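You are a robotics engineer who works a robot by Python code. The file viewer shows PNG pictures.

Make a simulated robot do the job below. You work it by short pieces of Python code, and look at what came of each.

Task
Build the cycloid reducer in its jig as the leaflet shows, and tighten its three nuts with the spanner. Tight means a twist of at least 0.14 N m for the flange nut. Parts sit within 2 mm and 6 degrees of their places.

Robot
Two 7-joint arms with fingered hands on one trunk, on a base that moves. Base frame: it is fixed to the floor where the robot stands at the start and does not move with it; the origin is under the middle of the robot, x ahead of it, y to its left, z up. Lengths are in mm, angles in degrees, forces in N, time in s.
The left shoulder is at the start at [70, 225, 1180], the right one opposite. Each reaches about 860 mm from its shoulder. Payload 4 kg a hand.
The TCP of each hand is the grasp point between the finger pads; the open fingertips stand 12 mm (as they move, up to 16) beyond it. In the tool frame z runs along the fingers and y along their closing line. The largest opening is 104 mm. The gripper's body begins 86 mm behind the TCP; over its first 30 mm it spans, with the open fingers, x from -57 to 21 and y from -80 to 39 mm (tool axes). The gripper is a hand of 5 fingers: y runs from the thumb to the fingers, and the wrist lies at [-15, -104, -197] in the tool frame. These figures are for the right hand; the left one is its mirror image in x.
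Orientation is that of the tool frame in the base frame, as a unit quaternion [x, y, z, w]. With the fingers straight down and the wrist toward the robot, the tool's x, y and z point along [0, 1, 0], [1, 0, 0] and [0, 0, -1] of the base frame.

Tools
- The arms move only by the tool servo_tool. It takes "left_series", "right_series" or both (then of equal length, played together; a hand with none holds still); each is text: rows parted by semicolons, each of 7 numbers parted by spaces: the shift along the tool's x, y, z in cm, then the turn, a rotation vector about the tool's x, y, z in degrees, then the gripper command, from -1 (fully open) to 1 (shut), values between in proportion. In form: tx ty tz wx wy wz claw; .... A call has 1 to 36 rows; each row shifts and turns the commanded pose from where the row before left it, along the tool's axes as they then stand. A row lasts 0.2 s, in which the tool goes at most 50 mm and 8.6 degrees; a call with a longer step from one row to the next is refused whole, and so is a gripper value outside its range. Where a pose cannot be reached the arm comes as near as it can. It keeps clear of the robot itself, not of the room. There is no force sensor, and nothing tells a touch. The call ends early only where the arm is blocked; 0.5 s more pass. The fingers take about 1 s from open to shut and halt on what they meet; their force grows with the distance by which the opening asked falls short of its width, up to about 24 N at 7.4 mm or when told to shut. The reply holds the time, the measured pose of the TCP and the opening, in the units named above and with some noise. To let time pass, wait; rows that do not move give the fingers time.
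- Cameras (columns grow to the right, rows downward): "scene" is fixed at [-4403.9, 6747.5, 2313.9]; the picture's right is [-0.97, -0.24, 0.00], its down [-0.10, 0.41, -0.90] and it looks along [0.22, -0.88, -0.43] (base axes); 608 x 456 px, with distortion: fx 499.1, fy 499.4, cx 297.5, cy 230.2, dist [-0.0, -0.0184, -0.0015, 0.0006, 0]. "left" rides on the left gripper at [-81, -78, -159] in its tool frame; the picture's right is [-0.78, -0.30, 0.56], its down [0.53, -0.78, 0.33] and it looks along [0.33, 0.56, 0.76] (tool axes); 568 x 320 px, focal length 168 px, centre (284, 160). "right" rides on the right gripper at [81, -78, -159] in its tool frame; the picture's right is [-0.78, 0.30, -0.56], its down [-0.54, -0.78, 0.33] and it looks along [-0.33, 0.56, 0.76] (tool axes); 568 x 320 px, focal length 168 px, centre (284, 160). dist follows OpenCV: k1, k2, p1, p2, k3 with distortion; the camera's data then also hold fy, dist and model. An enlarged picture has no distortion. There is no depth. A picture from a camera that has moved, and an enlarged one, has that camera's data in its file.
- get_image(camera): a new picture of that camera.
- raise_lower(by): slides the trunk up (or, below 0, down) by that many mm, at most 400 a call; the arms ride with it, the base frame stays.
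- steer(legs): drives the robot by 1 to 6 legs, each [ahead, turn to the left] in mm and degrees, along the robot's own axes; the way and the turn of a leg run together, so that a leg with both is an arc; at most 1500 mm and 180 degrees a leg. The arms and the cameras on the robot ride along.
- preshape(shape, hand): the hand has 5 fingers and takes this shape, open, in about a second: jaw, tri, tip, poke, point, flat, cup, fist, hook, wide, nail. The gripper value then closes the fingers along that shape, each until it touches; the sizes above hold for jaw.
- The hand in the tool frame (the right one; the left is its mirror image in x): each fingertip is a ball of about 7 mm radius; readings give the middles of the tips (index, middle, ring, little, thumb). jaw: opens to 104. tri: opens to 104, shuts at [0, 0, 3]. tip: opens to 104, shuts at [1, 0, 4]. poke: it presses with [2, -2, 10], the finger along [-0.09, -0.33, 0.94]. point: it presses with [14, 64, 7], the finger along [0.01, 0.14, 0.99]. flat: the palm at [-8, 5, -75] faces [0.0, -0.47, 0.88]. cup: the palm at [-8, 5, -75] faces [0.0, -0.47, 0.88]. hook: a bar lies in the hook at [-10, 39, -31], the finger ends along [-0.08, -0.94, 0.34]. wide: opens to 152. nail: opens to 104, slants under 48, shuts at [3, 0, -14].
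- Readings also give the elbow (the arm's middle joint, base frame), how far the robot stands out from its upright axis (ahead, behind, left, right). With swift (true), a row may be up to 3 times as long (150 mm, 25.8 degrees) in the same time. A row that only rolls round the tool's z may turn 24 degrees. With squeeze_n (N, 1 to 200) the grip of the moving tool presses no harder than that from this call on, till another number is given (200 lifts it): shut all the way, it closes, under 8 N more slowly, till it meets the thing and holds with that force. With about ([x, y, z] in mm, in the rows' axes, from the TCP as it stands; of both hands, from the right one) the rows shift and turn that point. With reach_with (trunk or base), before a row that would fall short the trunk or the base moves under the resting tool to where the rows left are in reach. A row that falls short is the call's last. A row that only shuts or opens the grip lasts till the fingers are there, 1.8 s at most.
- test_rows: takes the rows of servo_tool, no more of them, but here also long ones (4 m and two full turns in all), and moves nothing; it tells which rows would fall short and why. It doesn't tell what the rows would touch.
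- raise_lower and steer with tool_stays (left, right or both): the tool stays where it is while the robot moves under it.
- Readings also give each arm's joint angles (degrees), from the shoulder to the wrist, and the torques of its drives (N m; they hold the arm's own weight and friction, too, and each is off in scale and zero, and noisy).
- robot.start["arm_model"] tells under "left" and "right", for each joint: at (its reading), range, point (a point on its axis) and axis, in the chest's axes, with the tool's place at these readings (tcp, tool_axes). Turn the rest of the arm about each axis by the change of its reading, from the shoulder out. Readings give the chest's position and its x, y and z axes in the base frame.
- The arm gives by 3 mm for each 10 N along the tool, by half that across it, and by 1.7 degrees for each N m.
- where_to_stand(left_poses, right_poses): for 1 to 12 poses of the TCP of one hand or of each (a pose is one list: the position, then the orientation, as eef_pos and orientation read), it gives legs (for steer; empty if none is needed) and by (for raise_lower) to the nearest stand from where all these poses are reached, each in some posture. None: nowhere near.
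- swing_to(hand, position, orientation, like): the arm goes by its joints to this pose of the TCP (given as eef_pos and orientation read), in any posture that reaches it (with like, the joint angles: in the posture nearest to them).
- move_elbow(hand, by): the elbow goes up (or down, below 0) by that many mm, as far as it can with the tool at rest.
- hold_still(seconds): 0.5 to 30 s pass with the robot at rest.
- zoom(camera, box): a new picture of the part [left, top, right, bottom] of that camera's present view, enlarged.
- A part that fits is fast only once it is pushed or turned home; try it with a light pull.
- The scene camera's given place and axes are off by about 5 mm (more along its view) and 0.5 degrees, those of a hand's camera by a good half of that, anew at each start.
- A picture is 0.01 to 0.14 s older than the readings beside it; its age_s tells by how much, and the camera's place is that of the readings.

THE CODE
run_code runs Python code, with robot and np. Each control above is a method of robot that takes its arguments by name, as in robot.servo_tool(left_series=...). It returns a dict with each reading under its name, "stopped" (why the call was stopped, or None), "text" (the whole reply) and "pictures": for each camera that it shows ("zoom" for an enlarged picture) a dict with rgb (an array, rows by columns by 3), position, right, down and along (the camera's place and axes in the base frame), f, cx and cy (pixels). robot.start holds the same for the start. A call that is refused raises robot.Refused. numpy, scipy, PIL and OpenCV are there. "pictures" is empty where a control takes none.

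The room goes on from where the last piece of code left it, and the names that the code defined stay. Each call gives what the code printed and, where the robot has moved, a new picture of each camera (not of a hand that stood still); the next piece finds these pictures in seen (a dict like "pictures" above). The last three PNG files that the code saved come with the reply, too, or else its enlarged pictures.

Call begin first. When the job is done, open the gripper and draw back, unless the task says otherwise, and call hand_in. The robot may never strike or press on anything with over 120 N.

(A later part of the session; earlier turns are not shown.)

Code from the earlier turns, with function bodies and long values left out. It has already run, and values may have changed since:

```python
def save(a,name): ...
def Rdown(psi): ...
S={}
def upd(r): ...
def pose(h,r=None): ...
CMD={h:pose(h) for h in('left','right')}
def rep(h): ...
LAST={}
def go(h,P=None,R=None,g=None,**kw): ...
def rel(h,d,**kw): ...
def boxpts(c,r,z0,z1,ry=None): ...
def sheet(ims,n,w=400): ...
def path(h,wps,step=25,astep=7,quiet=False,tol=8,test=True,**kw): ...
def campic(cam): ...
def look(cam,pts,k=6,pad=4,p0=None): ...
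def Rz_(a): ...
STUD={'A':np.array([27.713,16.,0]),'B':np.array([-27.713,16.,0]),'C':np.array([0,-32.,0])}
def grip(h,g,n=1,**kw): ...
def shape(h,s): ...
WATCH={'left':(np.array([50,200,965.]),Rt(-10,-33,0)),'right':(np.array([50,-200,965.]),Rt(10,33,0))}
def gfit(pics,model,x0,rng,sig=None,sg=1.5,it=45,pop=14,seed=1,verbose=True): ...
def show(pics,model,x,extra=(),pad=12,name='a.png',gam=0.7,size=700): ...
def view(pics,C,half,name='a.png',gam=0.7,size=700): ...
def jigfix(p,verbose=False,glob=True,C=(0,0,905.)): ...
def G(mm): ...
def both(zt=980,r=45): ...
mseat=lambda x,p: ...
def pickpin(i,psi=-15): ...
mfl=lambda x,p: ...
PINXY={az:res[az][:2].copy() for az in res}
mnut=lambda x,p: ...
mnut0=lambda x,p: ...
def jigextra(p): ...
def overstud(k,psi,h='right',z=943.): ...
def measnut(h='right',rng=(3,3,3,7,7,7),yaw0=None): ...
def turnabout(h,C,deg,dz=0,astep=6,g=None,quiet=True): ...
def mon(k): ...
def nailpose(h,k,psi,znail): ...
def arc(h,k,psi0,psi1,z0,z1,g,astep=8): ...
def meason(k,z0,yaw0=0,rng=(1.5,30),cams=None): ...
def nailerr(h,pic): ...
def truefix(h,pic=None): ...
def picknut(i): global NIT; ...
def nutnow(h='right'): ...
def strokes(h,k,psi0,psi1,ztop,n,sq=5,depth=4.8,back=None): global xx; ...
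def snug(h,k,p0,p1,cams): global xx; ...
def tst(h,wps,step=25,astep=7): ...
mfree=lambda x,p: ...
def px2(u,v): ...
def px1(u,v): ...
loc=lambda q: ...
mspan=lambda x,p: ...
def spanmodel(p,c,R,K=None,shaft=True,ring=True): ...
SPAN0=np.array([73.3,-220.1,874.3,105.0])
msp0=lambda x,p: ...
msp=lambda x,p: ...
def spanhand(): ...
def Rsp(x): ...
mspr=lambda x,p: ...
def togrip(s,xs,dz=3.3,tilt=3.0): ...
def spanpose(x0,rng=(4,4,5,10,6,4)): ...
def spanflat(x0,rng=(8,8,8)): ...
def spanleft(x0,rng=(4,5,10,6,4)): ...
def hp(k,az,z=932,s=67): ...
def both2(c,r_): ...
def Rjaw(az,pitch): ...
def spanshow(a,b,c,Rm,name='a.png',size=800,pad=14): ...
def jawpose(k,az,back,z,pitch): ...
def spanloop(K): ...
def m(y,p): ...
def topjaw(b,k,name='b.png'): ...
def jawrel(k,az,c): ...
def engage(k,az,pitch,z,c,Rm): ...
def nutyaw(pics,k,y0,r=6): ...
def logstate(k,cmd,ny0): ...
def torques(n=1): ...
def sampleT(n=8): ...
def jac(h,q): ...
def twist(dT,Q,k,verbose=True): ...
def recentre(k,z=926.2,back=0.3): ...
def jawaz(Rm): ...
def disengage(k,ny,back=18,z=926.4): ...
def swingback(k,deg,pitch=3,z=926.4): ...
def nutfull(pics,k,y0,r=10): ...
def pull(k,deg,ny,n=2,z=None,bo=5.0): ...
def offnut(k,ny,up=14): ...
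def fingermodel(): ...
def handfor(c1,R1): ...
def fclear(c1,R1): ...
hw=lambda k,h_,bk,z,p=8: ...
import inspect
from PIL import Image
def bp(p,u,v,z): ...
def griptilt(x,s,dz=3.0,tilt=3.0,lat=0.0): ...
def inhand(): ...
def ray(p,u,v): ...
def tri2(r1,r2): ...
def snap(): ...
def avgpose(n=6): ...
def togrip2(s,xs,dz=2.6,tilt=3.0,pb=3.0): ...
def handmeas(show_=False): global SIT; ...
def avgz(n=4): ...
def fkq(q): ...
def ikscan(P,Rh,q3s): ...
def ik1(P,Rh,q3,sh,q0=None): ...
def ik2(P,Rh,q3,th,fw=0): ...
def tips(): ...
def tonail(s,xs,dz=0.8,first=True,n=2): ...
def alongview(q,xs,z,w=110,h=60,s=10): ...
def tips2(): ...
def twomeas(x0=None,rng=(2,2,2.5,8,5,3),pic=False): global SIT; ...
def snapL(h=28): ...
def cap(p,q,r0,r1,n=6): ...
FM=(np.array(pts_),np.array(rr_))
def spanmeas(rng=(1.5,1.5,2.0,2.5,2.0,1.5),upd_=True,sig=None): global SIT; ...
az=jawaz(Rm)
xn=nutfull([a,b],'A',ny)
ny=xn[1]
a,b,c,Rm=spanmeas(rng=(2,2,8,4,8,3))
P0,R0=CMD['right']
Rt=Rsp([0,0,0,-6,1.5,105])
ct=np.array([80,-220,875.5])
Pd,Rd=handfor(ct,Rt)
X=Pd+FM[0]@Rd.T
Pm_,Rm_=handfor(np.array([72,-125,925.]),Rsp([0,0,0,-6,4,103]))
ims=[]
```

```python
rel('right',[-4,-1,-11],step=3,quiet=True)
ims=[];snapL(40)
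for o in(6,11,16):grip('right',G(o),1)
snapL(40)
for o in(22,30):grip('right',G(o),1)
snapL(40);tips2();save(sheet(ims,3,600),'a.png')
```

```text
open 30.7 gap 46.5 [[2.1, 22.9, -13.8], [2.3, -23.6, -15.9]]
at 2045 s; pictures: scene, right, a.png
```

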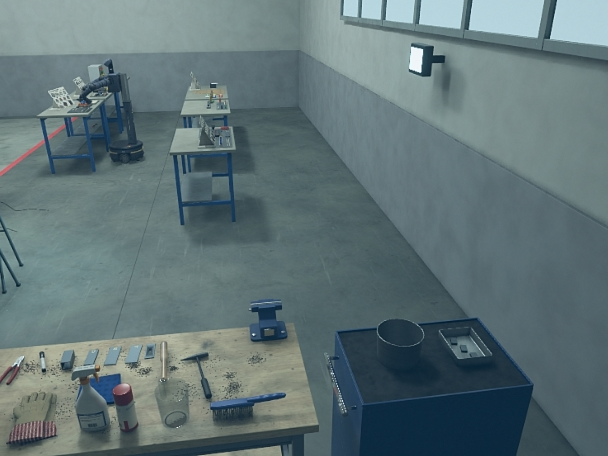

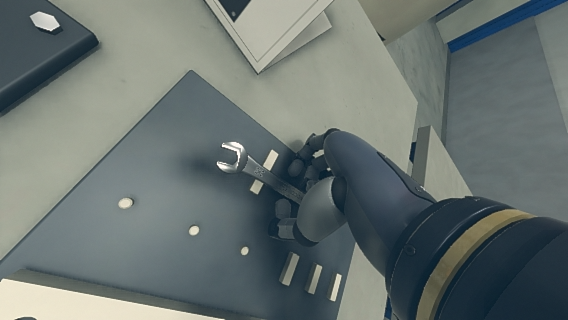

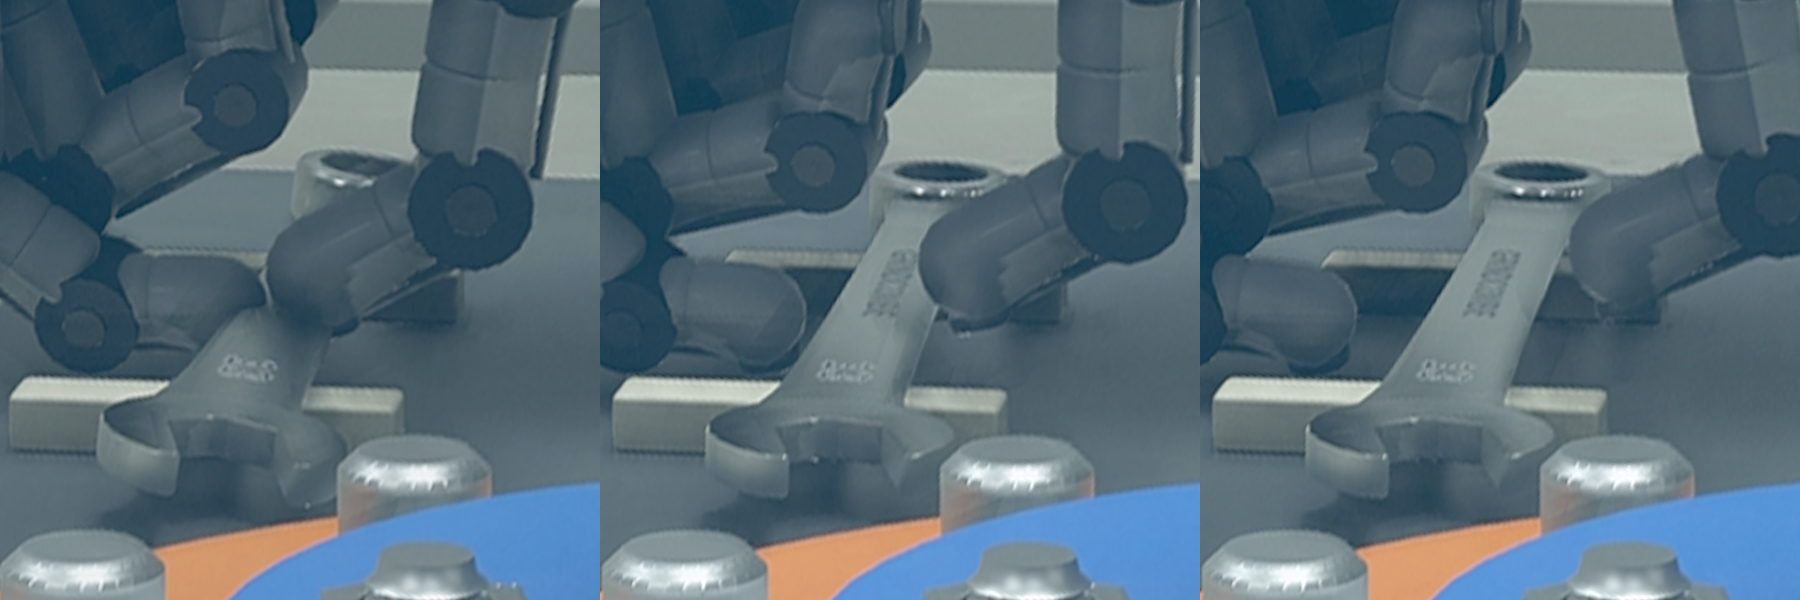

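```python
rel('right',[0,0,18],step=5,quiet=True);rel('right',[0,0,40],step=15,quiet=True)
b,xs=spanflat([75,-220,105],(6,5,4));print('spanner',xs,'was',SPAN0,LAST['inl'])
go('right',[60,-250,975],Rdown(0),step=20,quiet=True)
go('right',[70,-100,985],Rdown(10),step=25)
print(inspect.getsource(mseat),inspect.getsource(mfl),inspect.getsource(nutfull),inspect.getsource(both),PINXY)
pts=boxpts([0,0],93,874,876)+boxpts([0,0],70,900,940)
a=jigfix(look('left',pts));b=jigfix(look('right',pts));print(a['inl'],b['inl'])
view([a,b],[0,0,912],88,size=900)
```

```text
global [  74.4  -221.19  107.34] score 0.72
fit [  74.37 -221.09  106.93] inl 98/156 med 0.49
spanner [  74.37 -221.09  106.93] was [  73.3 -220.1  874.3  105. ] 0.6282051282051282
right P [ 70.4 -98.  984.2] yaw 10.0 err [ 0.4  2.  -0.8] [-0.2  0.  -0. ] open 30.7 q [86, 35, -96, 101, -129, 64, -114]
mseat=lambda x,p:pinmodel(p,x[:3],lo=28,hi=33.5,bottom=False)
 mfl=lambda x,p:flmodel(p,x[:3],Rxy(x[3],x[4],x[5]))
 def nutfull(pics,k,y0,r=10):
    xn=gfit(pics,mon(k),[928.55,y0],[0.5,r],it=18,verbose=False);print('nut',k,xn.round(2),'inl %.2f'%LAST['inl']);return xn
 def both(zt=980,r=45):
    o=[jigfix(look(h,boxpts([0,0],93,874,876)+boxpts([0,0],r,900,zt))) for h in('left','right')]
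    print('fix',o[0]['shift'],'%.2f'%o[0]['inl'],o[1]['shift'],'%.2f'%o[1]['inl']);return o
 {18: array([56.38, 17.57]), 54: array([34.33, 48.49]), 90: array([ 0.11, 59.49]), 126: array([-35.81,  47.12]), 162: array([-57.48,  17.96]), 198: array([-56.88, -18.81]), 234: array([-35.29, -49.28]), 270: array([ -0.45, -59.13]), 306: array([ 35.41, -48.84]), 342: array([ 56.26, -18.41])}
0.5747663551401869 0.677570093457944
at 2051 s; pictures: scene, right, a.png
```

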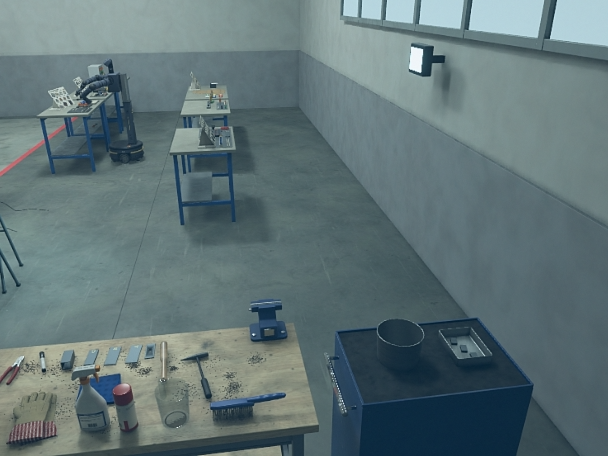

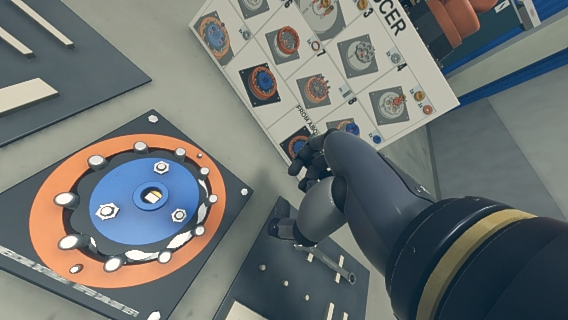

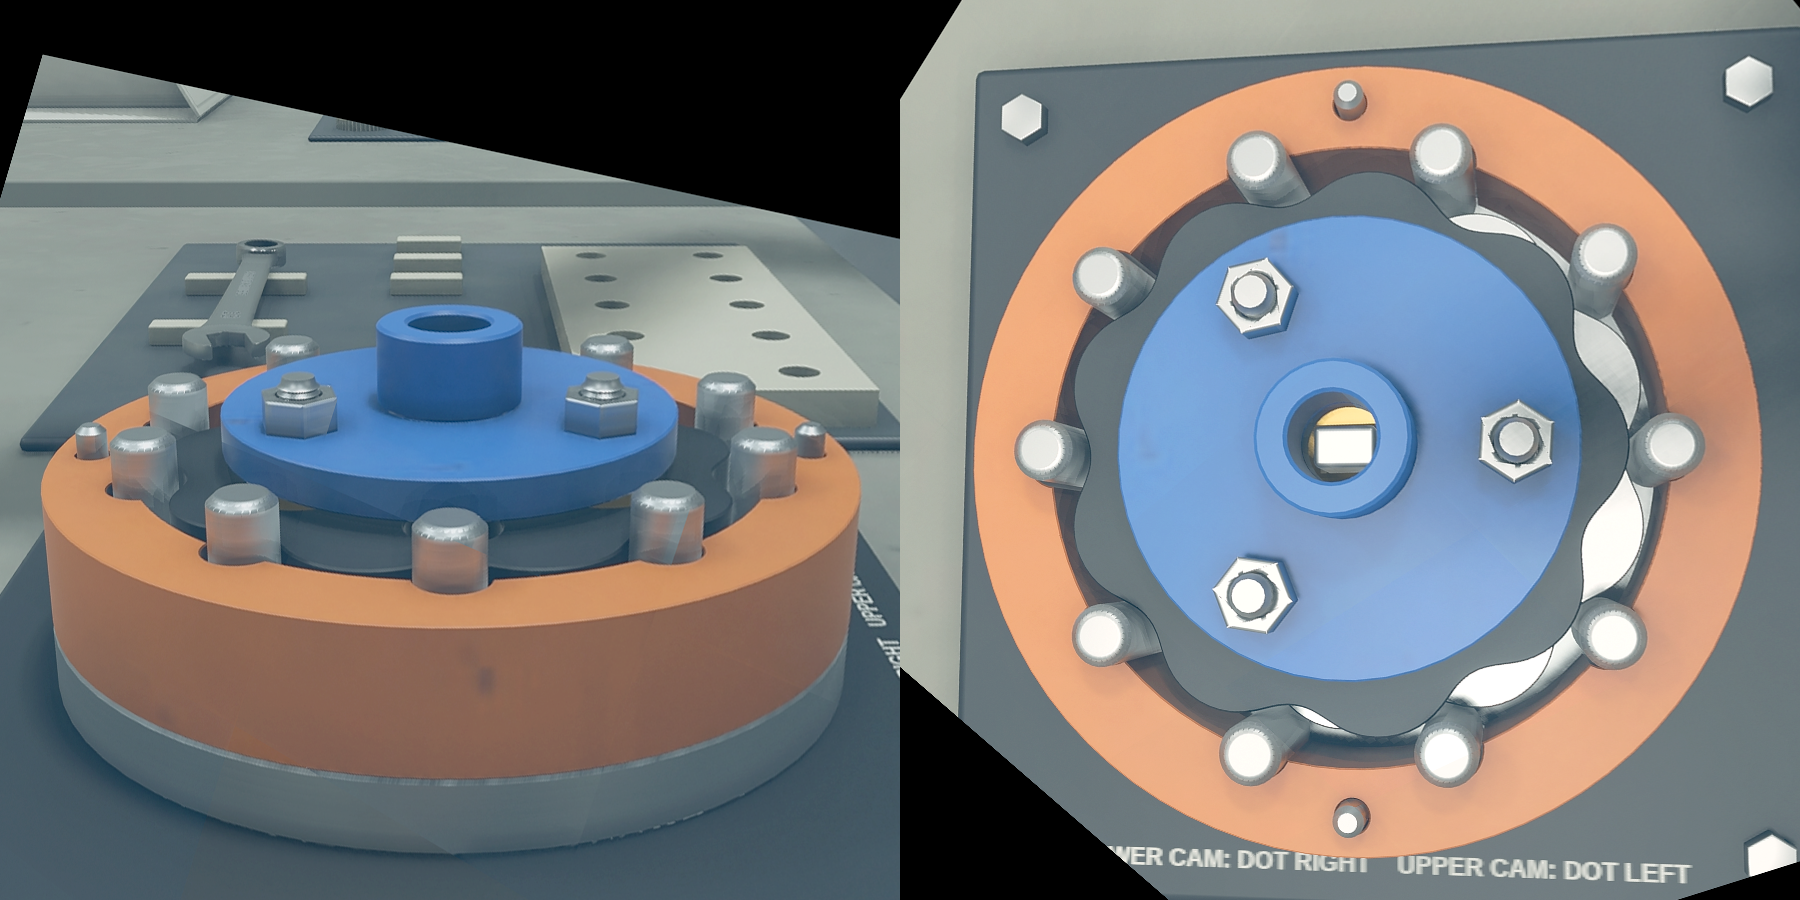

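```python
for k in sorted(PINXY):
    nom=60*np.array([np.cos(np.radians(k)),np.sin(np.radians(k))])
    try:
        x=gfit([a,b],mseat,[*PINXY[k],PINZ if 'PINZ' in globals() else 921.2-34],(1.5,1.5,1.5),it=15,verbose=False)
        print(k,x.round(2),'off %.2f'%np.linalg.norm(x[:2]-nom),'moved %.2f'%np.linalg.norm(x[:2]-PINXY[k]),'inl %.2f'%LAST['inl'])
    except Exception as ex:print(k,ex)
for k,y in[('A',-77.7),('B',-98.0),('C',-64.2)]:nutfull([b] if k=='C' else [a,b],k,y)
```

```text
18 [ 56.3   17.53 885.24] off 1.27 moved 0.09 inl 0.89
54 [ 34.18  48.33 885.31] off 1.11 moved 0.23 inl 0.83
90 [  0.08  59.47 885.34] off 0.54 moved 0.03 inl 0.86
126 [-35.77  46.97 885.39] off 1.65 moved 0.15 inl 0.79
162 [-57.35  17.87 885.34] off 0.73 moved 0.16 inl 0.80
198 [-56.74 -18.76 885.27] off 0.39 moved 0.15 inl 0.77
234 [-35.13 -49.09 885.74] off 0.56 moved 0.25 inl 0.65
270 [ -0.82 -59.66 888.55] off 0.89 moved 0.64 inl 0.60
306 [ 35.44 -48.86 885.2 ] off 0.37 moved 0.04 inl 0.68
342 [ 56.07 -18.39 885.22] off 1.01 moved 0.20 inl 0.86
nut A [928.57 -78.02] inl 0.69
nut B [928.12 -98.81] inl 0.62
nut C [925.55 -61.48] inl 0.55
at 2051 s; pictures: none, as the robot has not moved
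```

```python
b_hi=b
go('right',[60,-270,935],Rdown(0),step=25)
b_lo=jigfix(look('right',pts));print(b_lo['inl'],b_lo['position'])
for k in(234,270,306):
    x=gfit([b_hi,b_lo],mseat,[*PINXY[k],885.3],(1.5,1.5,3.5),it=20,verbose=False);print(k,x.round(2),'inl %.2f'%LAST['inl'])
for k,y in[('A',-77.7),('B',-98.0),('C',-64.2)]:
    xn=gfit([b_hi,b_lo]+([] if k=='C' else [a]),mon(k),[928.55,y],[2.0,8],it=20,verbose=False);print(k,xn.round(2),'inl %.2f'%LAST['inl'])
xf=gfit([a,b_hi,b_lo],mfl,[0,0,922.2,0,0,-1.5],(1.5,1.5,1.5,2,2,3),it=20,verbose=False);print('flange',xf.round(2),LAST['inl'])
view([b_lo],[0,-15,915],75,size=900)
# leaflet, as seen now
q=campic('right');Image.fromarray(robot.zoom(camera='right',box=[170,20,280,110])['pictures']['zoom']['rgb']).resize((1136,640)).save('b.png')
```

```text
right P [  59.9 -270.   936.1] yaw 0.2 err [-0.1 -0.   1.1] [ 0.1 -0.1  0.2] open 30.7 q [80, 57, -97, 104, -133, 54, -118]
0.14719626168224298 [ -17.04 -188.01 1096.54]
234 [-35.12 -49.07 885.87] inl 0.38
270 [ -0.94 -59.49 889.8 ] inl 0.40
306 [ 35.44 -48.88 885.02] inl 0.69
A [928.57 -78.04] inl 0.46
B [928.12 -98.83] inl 0.42
C [925.46 -61.61] inl 0.27
flange [  0.15  -0.03 921.75  -0.16   0.03   1.73] 0.4007936507936508
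at 2053 s; pictures: scene, right, a.png, b.png
```

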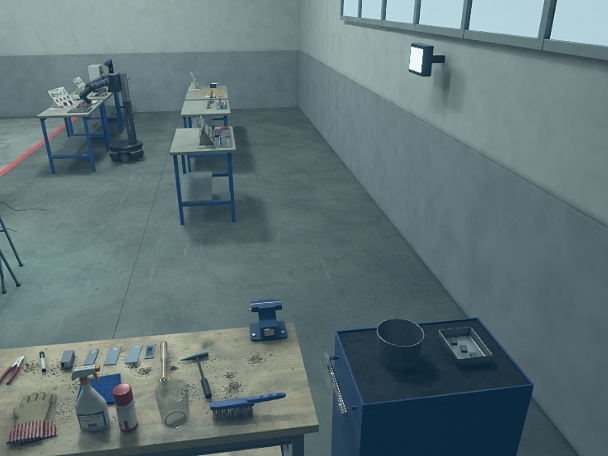

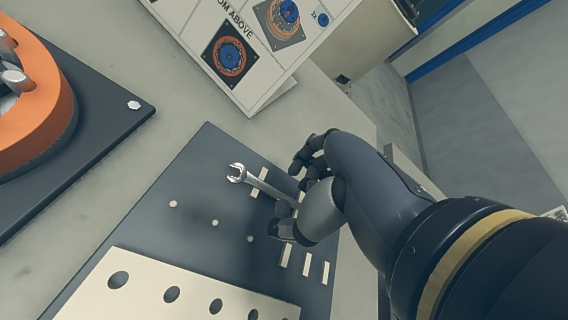

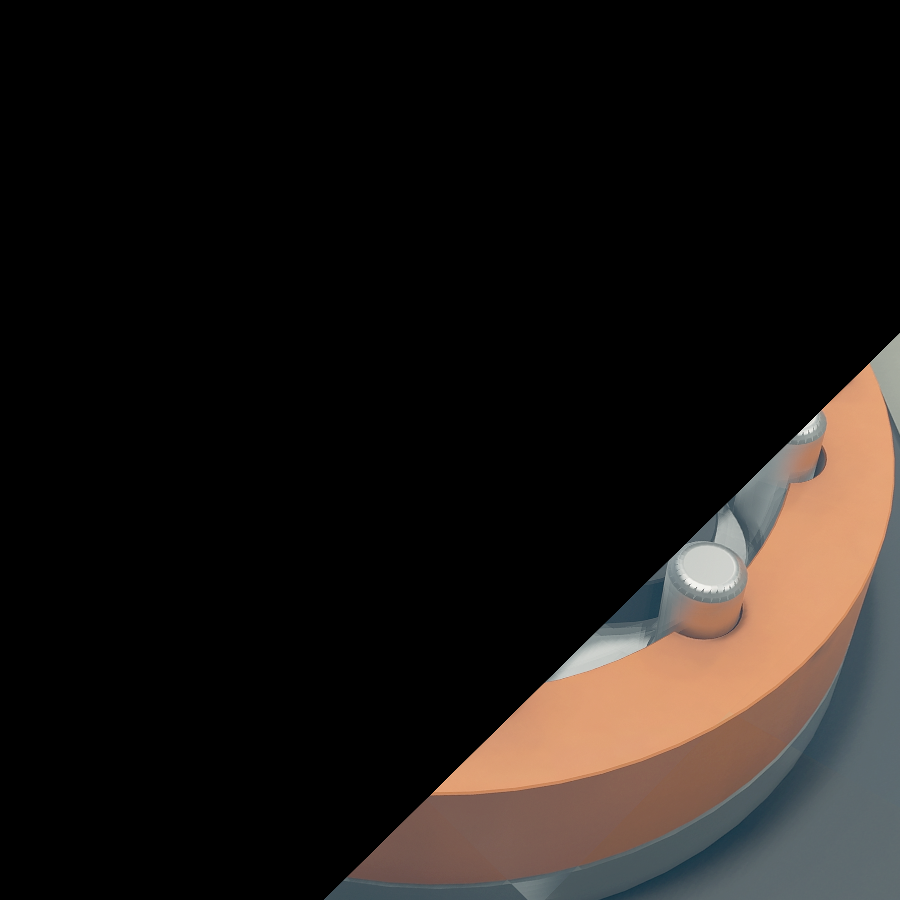

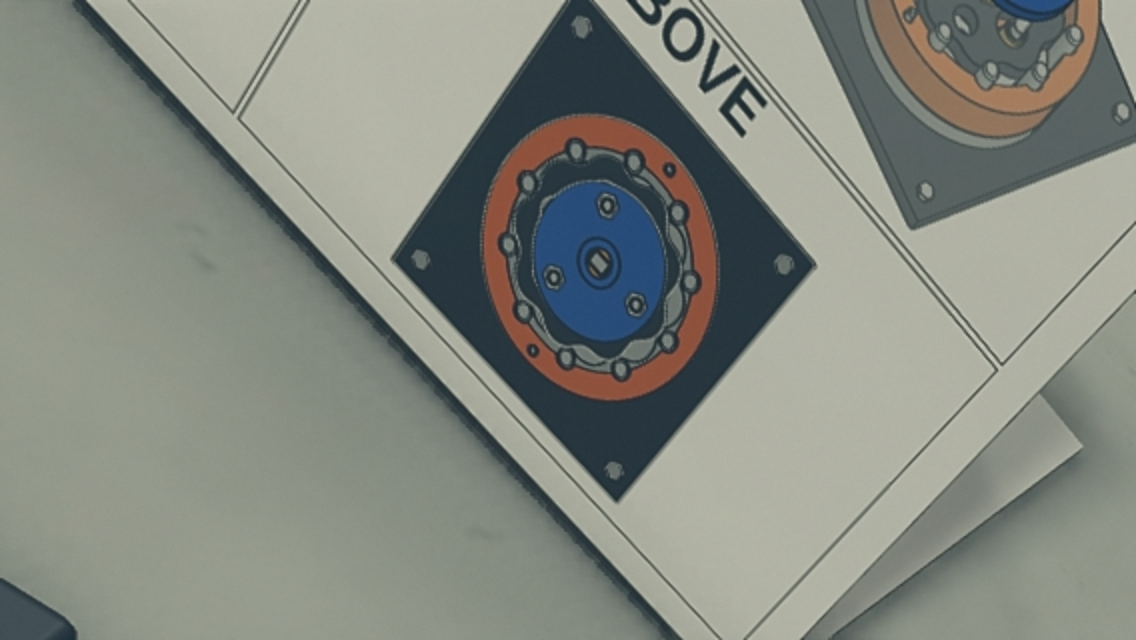

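```python
go('right',[65,-220,965],Rdown(15),step=25,quiet=True);go('right',[70,-140,955],Rdown(38),step=25)
print(WATCH['left'],CMD['left'][0])
Pl_,Rl_=pose('left');CMD['left']=(Pl_,Rl_)
for d in([-55,30,25],[-40,30,25],[45,30,25]):
    t=tst('left',[(Pl_+d,Rl_)]);print(d,t)
    if 'every' in t[1]:go('left',Pl_+d,Rl_,step=20);break
a2=jigfix(look('left',pts));b2=jigfix(look('right',pts));print(a2['inl'],b2['inl'],a2['position'],b2['position'])
for k in(234,270,306):
    x=gfit([b_hi,b2,a2],mseat,[*PINXY[k],885.3],(1.5,1.5,3.5),it=20,verbose=False);print(k,x.round(2),'inl %.2f'%LAST['inl'])
for k,y in[('A',-77.7),('B',-98.0),('C',-64.2)]:
    xn=gfit([b_hi,b2,a2],mon(k),[928.55,y],[2.0,8],it=20,verbose=False);print(k,xn.round(2),'inl %.2f'%LAST['inl'])
xf=gfit([a,b_hi,b2,a2],mfl,[0,0,922.2,0,0,-1.5],(1.5,1.5,1.5,2,2,3),it=20,verbose=False);print('flange',xf.round(2),LAST['inl'])
view([a2,b2],[0,-10,918],68,size=900)
```

```text
right P [  69.7 -139.2  955.9] yaw 37.8 err [-0.3  0.8  0.9] [-0.2 -0.  -0.2] open 30.7 q [84, 44, -99, 96, -109, 42, -158]
(array([-123.48,  116.98,  967.05]), array([[-0.94, -0.32, -0.14],
       [ 0.15, -0.  , -0.99],
       [ 0.31, -0.95,  0.05]])) [-123.48  131.98  967.05]
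[-55, 30, 25] (3, 'every row is in reach')
left P [-178.6  163.3  991.8] yaw -179.3 err [-0.2  1.2  0.6] [0. 0. 0.] open 0.0 q [82, 75, -112, 114, 142, -58, 98]
0.5771028037383178 0.677570093457944 [ -55.57  311.48 1034.89] [ -43.12 -121.82 1114.78]
234 [-35.19 -49.14 885.23] inl 0.79
270 [ -0.37 -60.13 885.21] inl 0.65
306 [ 35.39 -48.85 885.22] inl 0.78
A [928.6 -77.9] inl 0.67
B [928.53 -98.32] inl 0.71
C [928.62 -63.44] inl 0.40
flange [  0.16  -0.   921.74  -0.04  -0.     1.73] 0.5788690476190477
at 2056 s; pictures: scene, right, left, a.png
```

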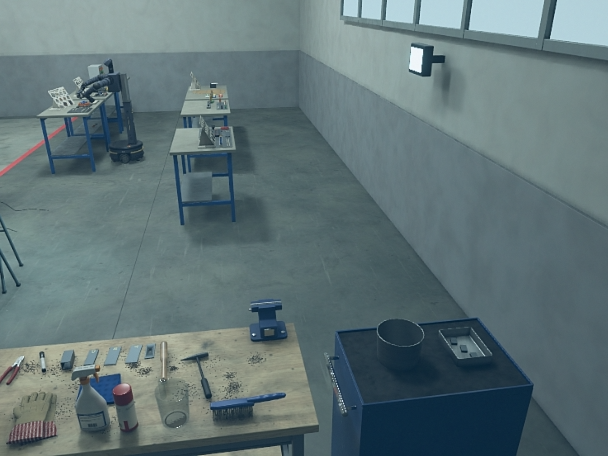

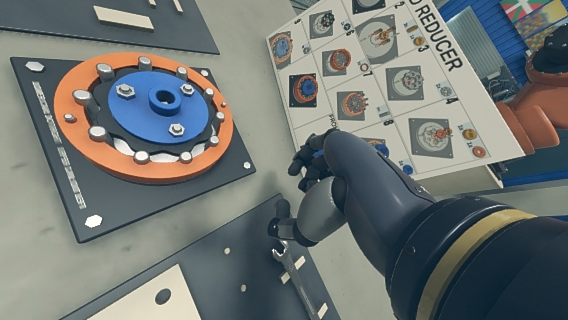

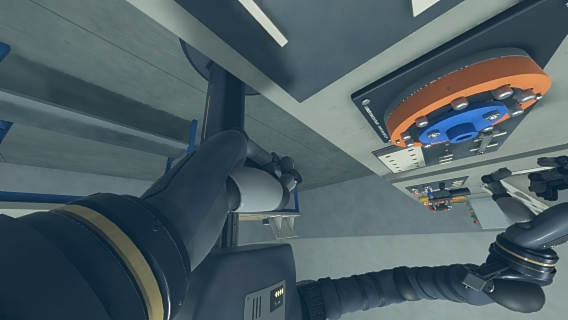

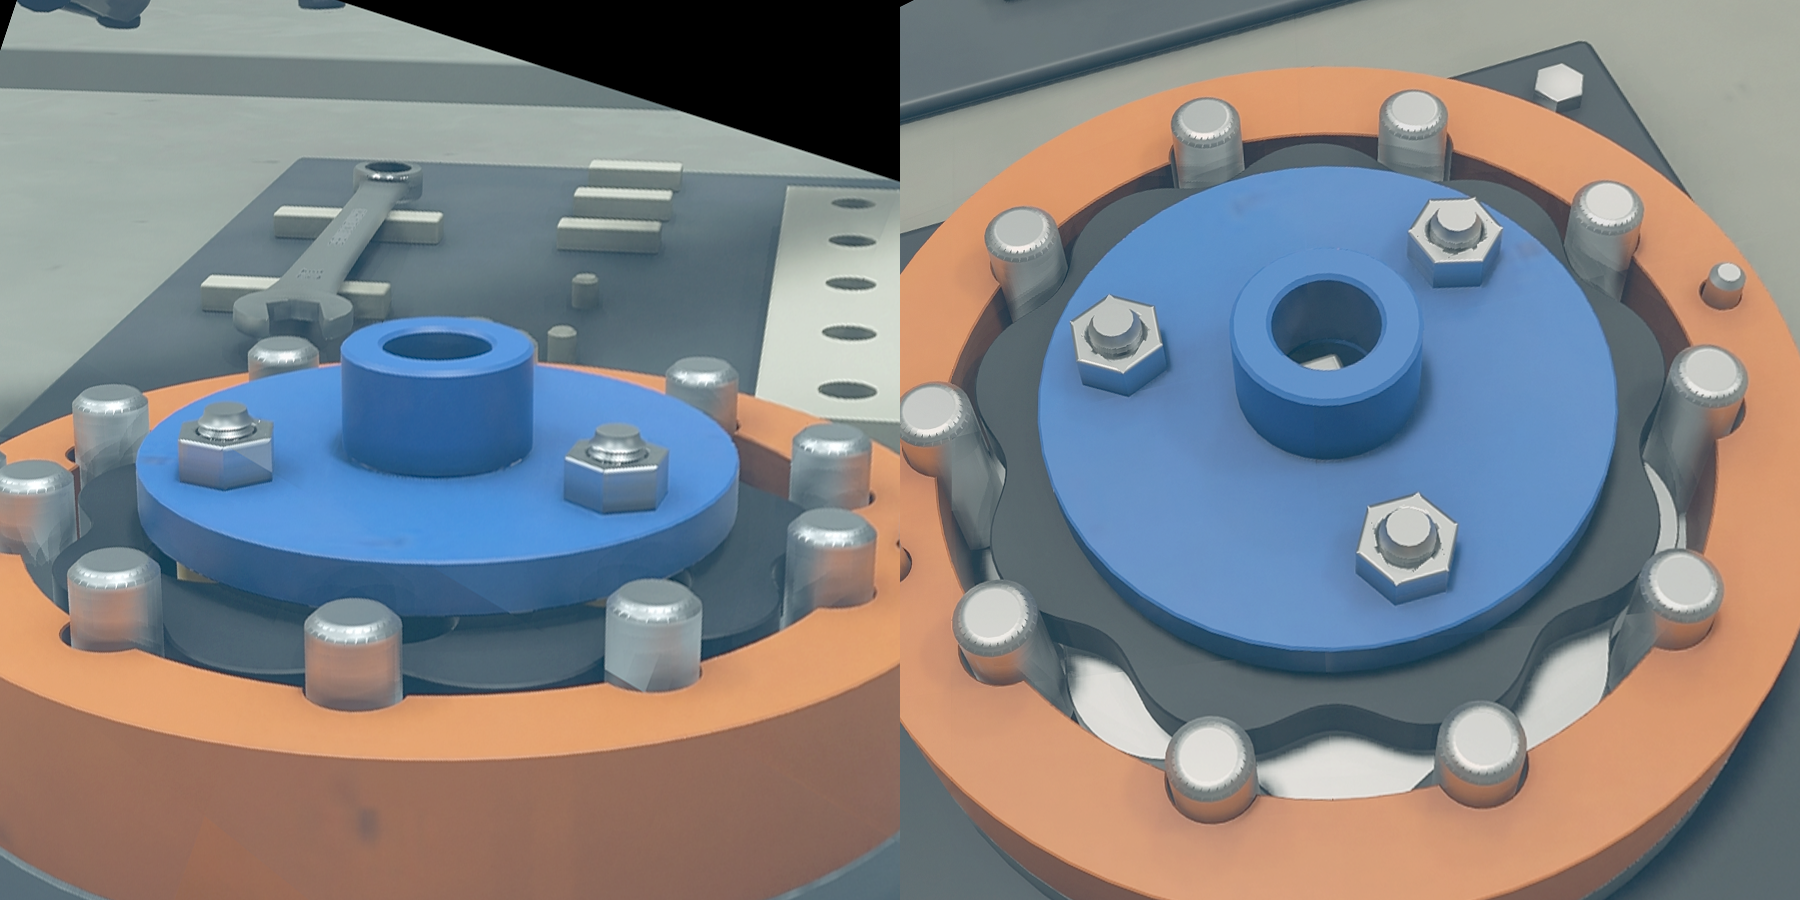

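```python
go('right',[55,-190,1020],Rdown(20),step=25,quiet=True);go('right',[-20,-250,1060],Rdown(10),step=25)
shape('right','jaw')
Pl_,Rl_=CMD['left'];print(tst('left',[(Pl_+[0,70,60],Rl_)]));go('left',Pl_+[0,70,60],Rl_,step=20)
shape('left','jaw');rep('left');rep('right')
upd(robot.hold_still(seconds=3))
a3=jigfix(look('left',pts));b3=look('right',boxpts([0,0],110,860,940)+boxpts([60,-300],120,860,880))
print(a3['inl'])
view([a3],[0,0,910],100,size=900)
Image.fromarray(robot.zoom(camera='scene',box=[20,40,180,180])['pictures']['zoom']['rgb']).save('b.png')
print(S['left_opening'],S['right_opening'])
```

```text
right P [ -19.4 -250.6 1061. ] yaw 10.0 err [ 0.6 -0.6  1. ] [-0.3 -0.1  0. ] open 30.7 q [96, 68, -95, 124, -116, 64, -128]
(4, 'every row is in reach')
left P [-179.6  233.4 1053.2] yaw -179.0 err [-1.2  1.3  2. ] [-0.1  0.   0. ] open 0.0 q [88, 86, -107, 112, 143, -75, 100]
left P [-179.8  233.2 1052.8] yaw -179.0 err [-1.4  1.   1.6] [-0.1  0.   0. ] open 95.1 q [88, 86, -107, 112, 143, -75, 100]
right P [ -19.6 -250.6 1060.9] yaw 10.1 err [ 0.4 -0.6  0.9] [-0.1  0.2  0.1] open 102.2 q [96, 68, -95, 124, -116, 64, -128]
0.7336448598130841
99.1 102.2
at 2066 s; pictures: scene, right, left, a.png, b.png
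```

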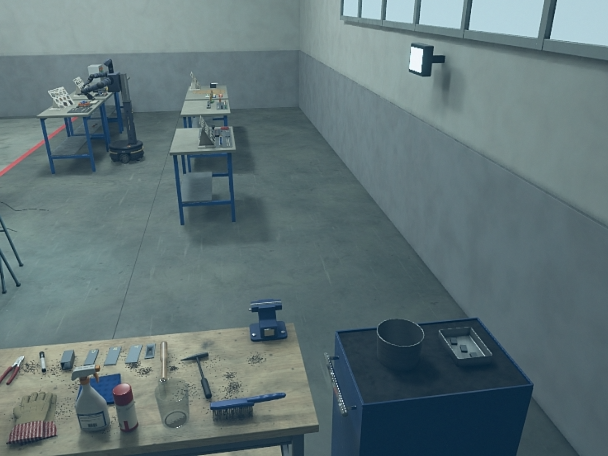

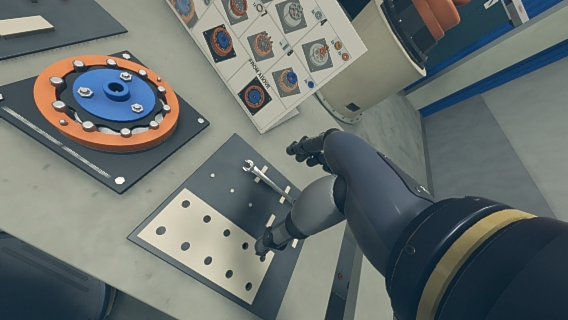

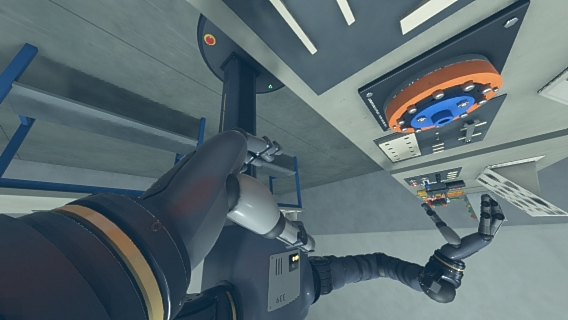

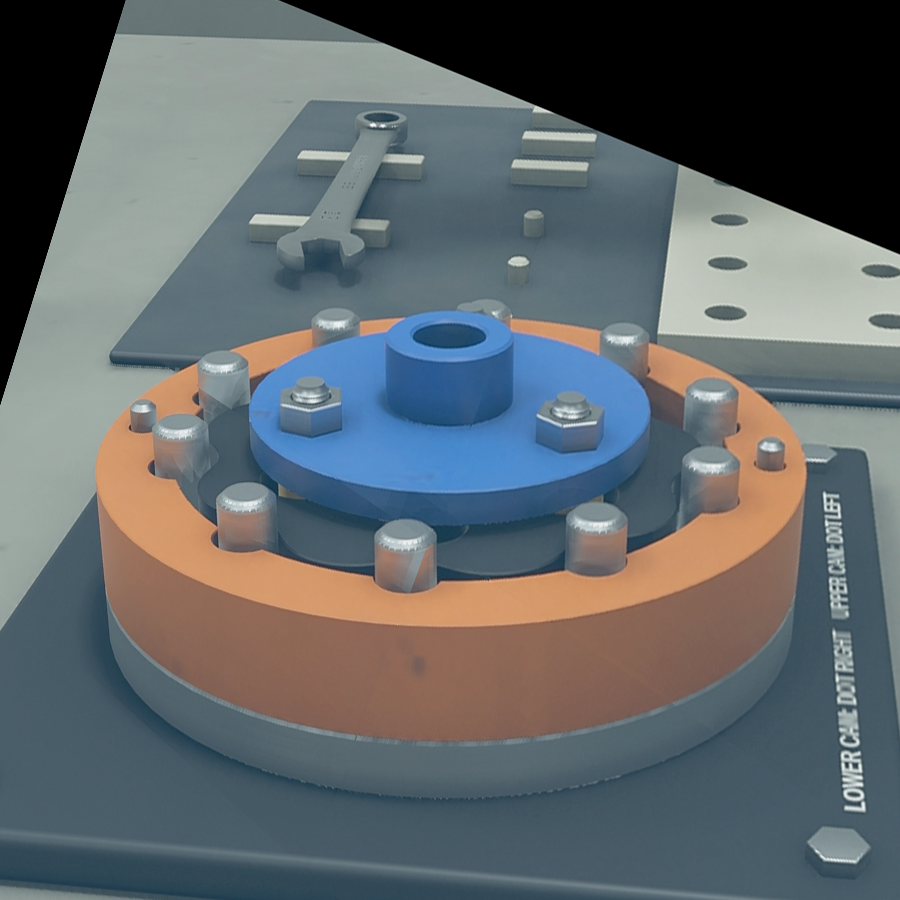

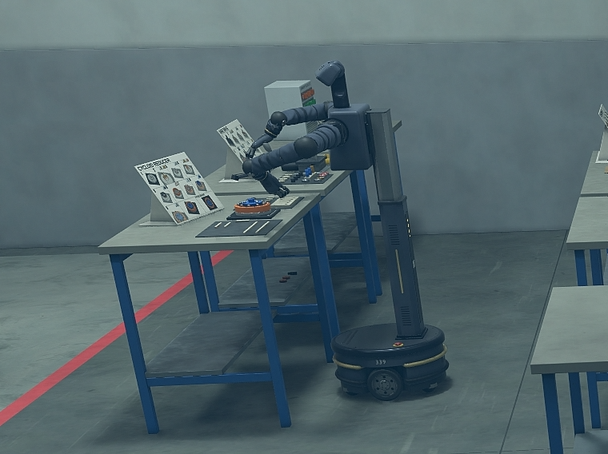

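Request:
hand_in()

```text
Handed in.
```

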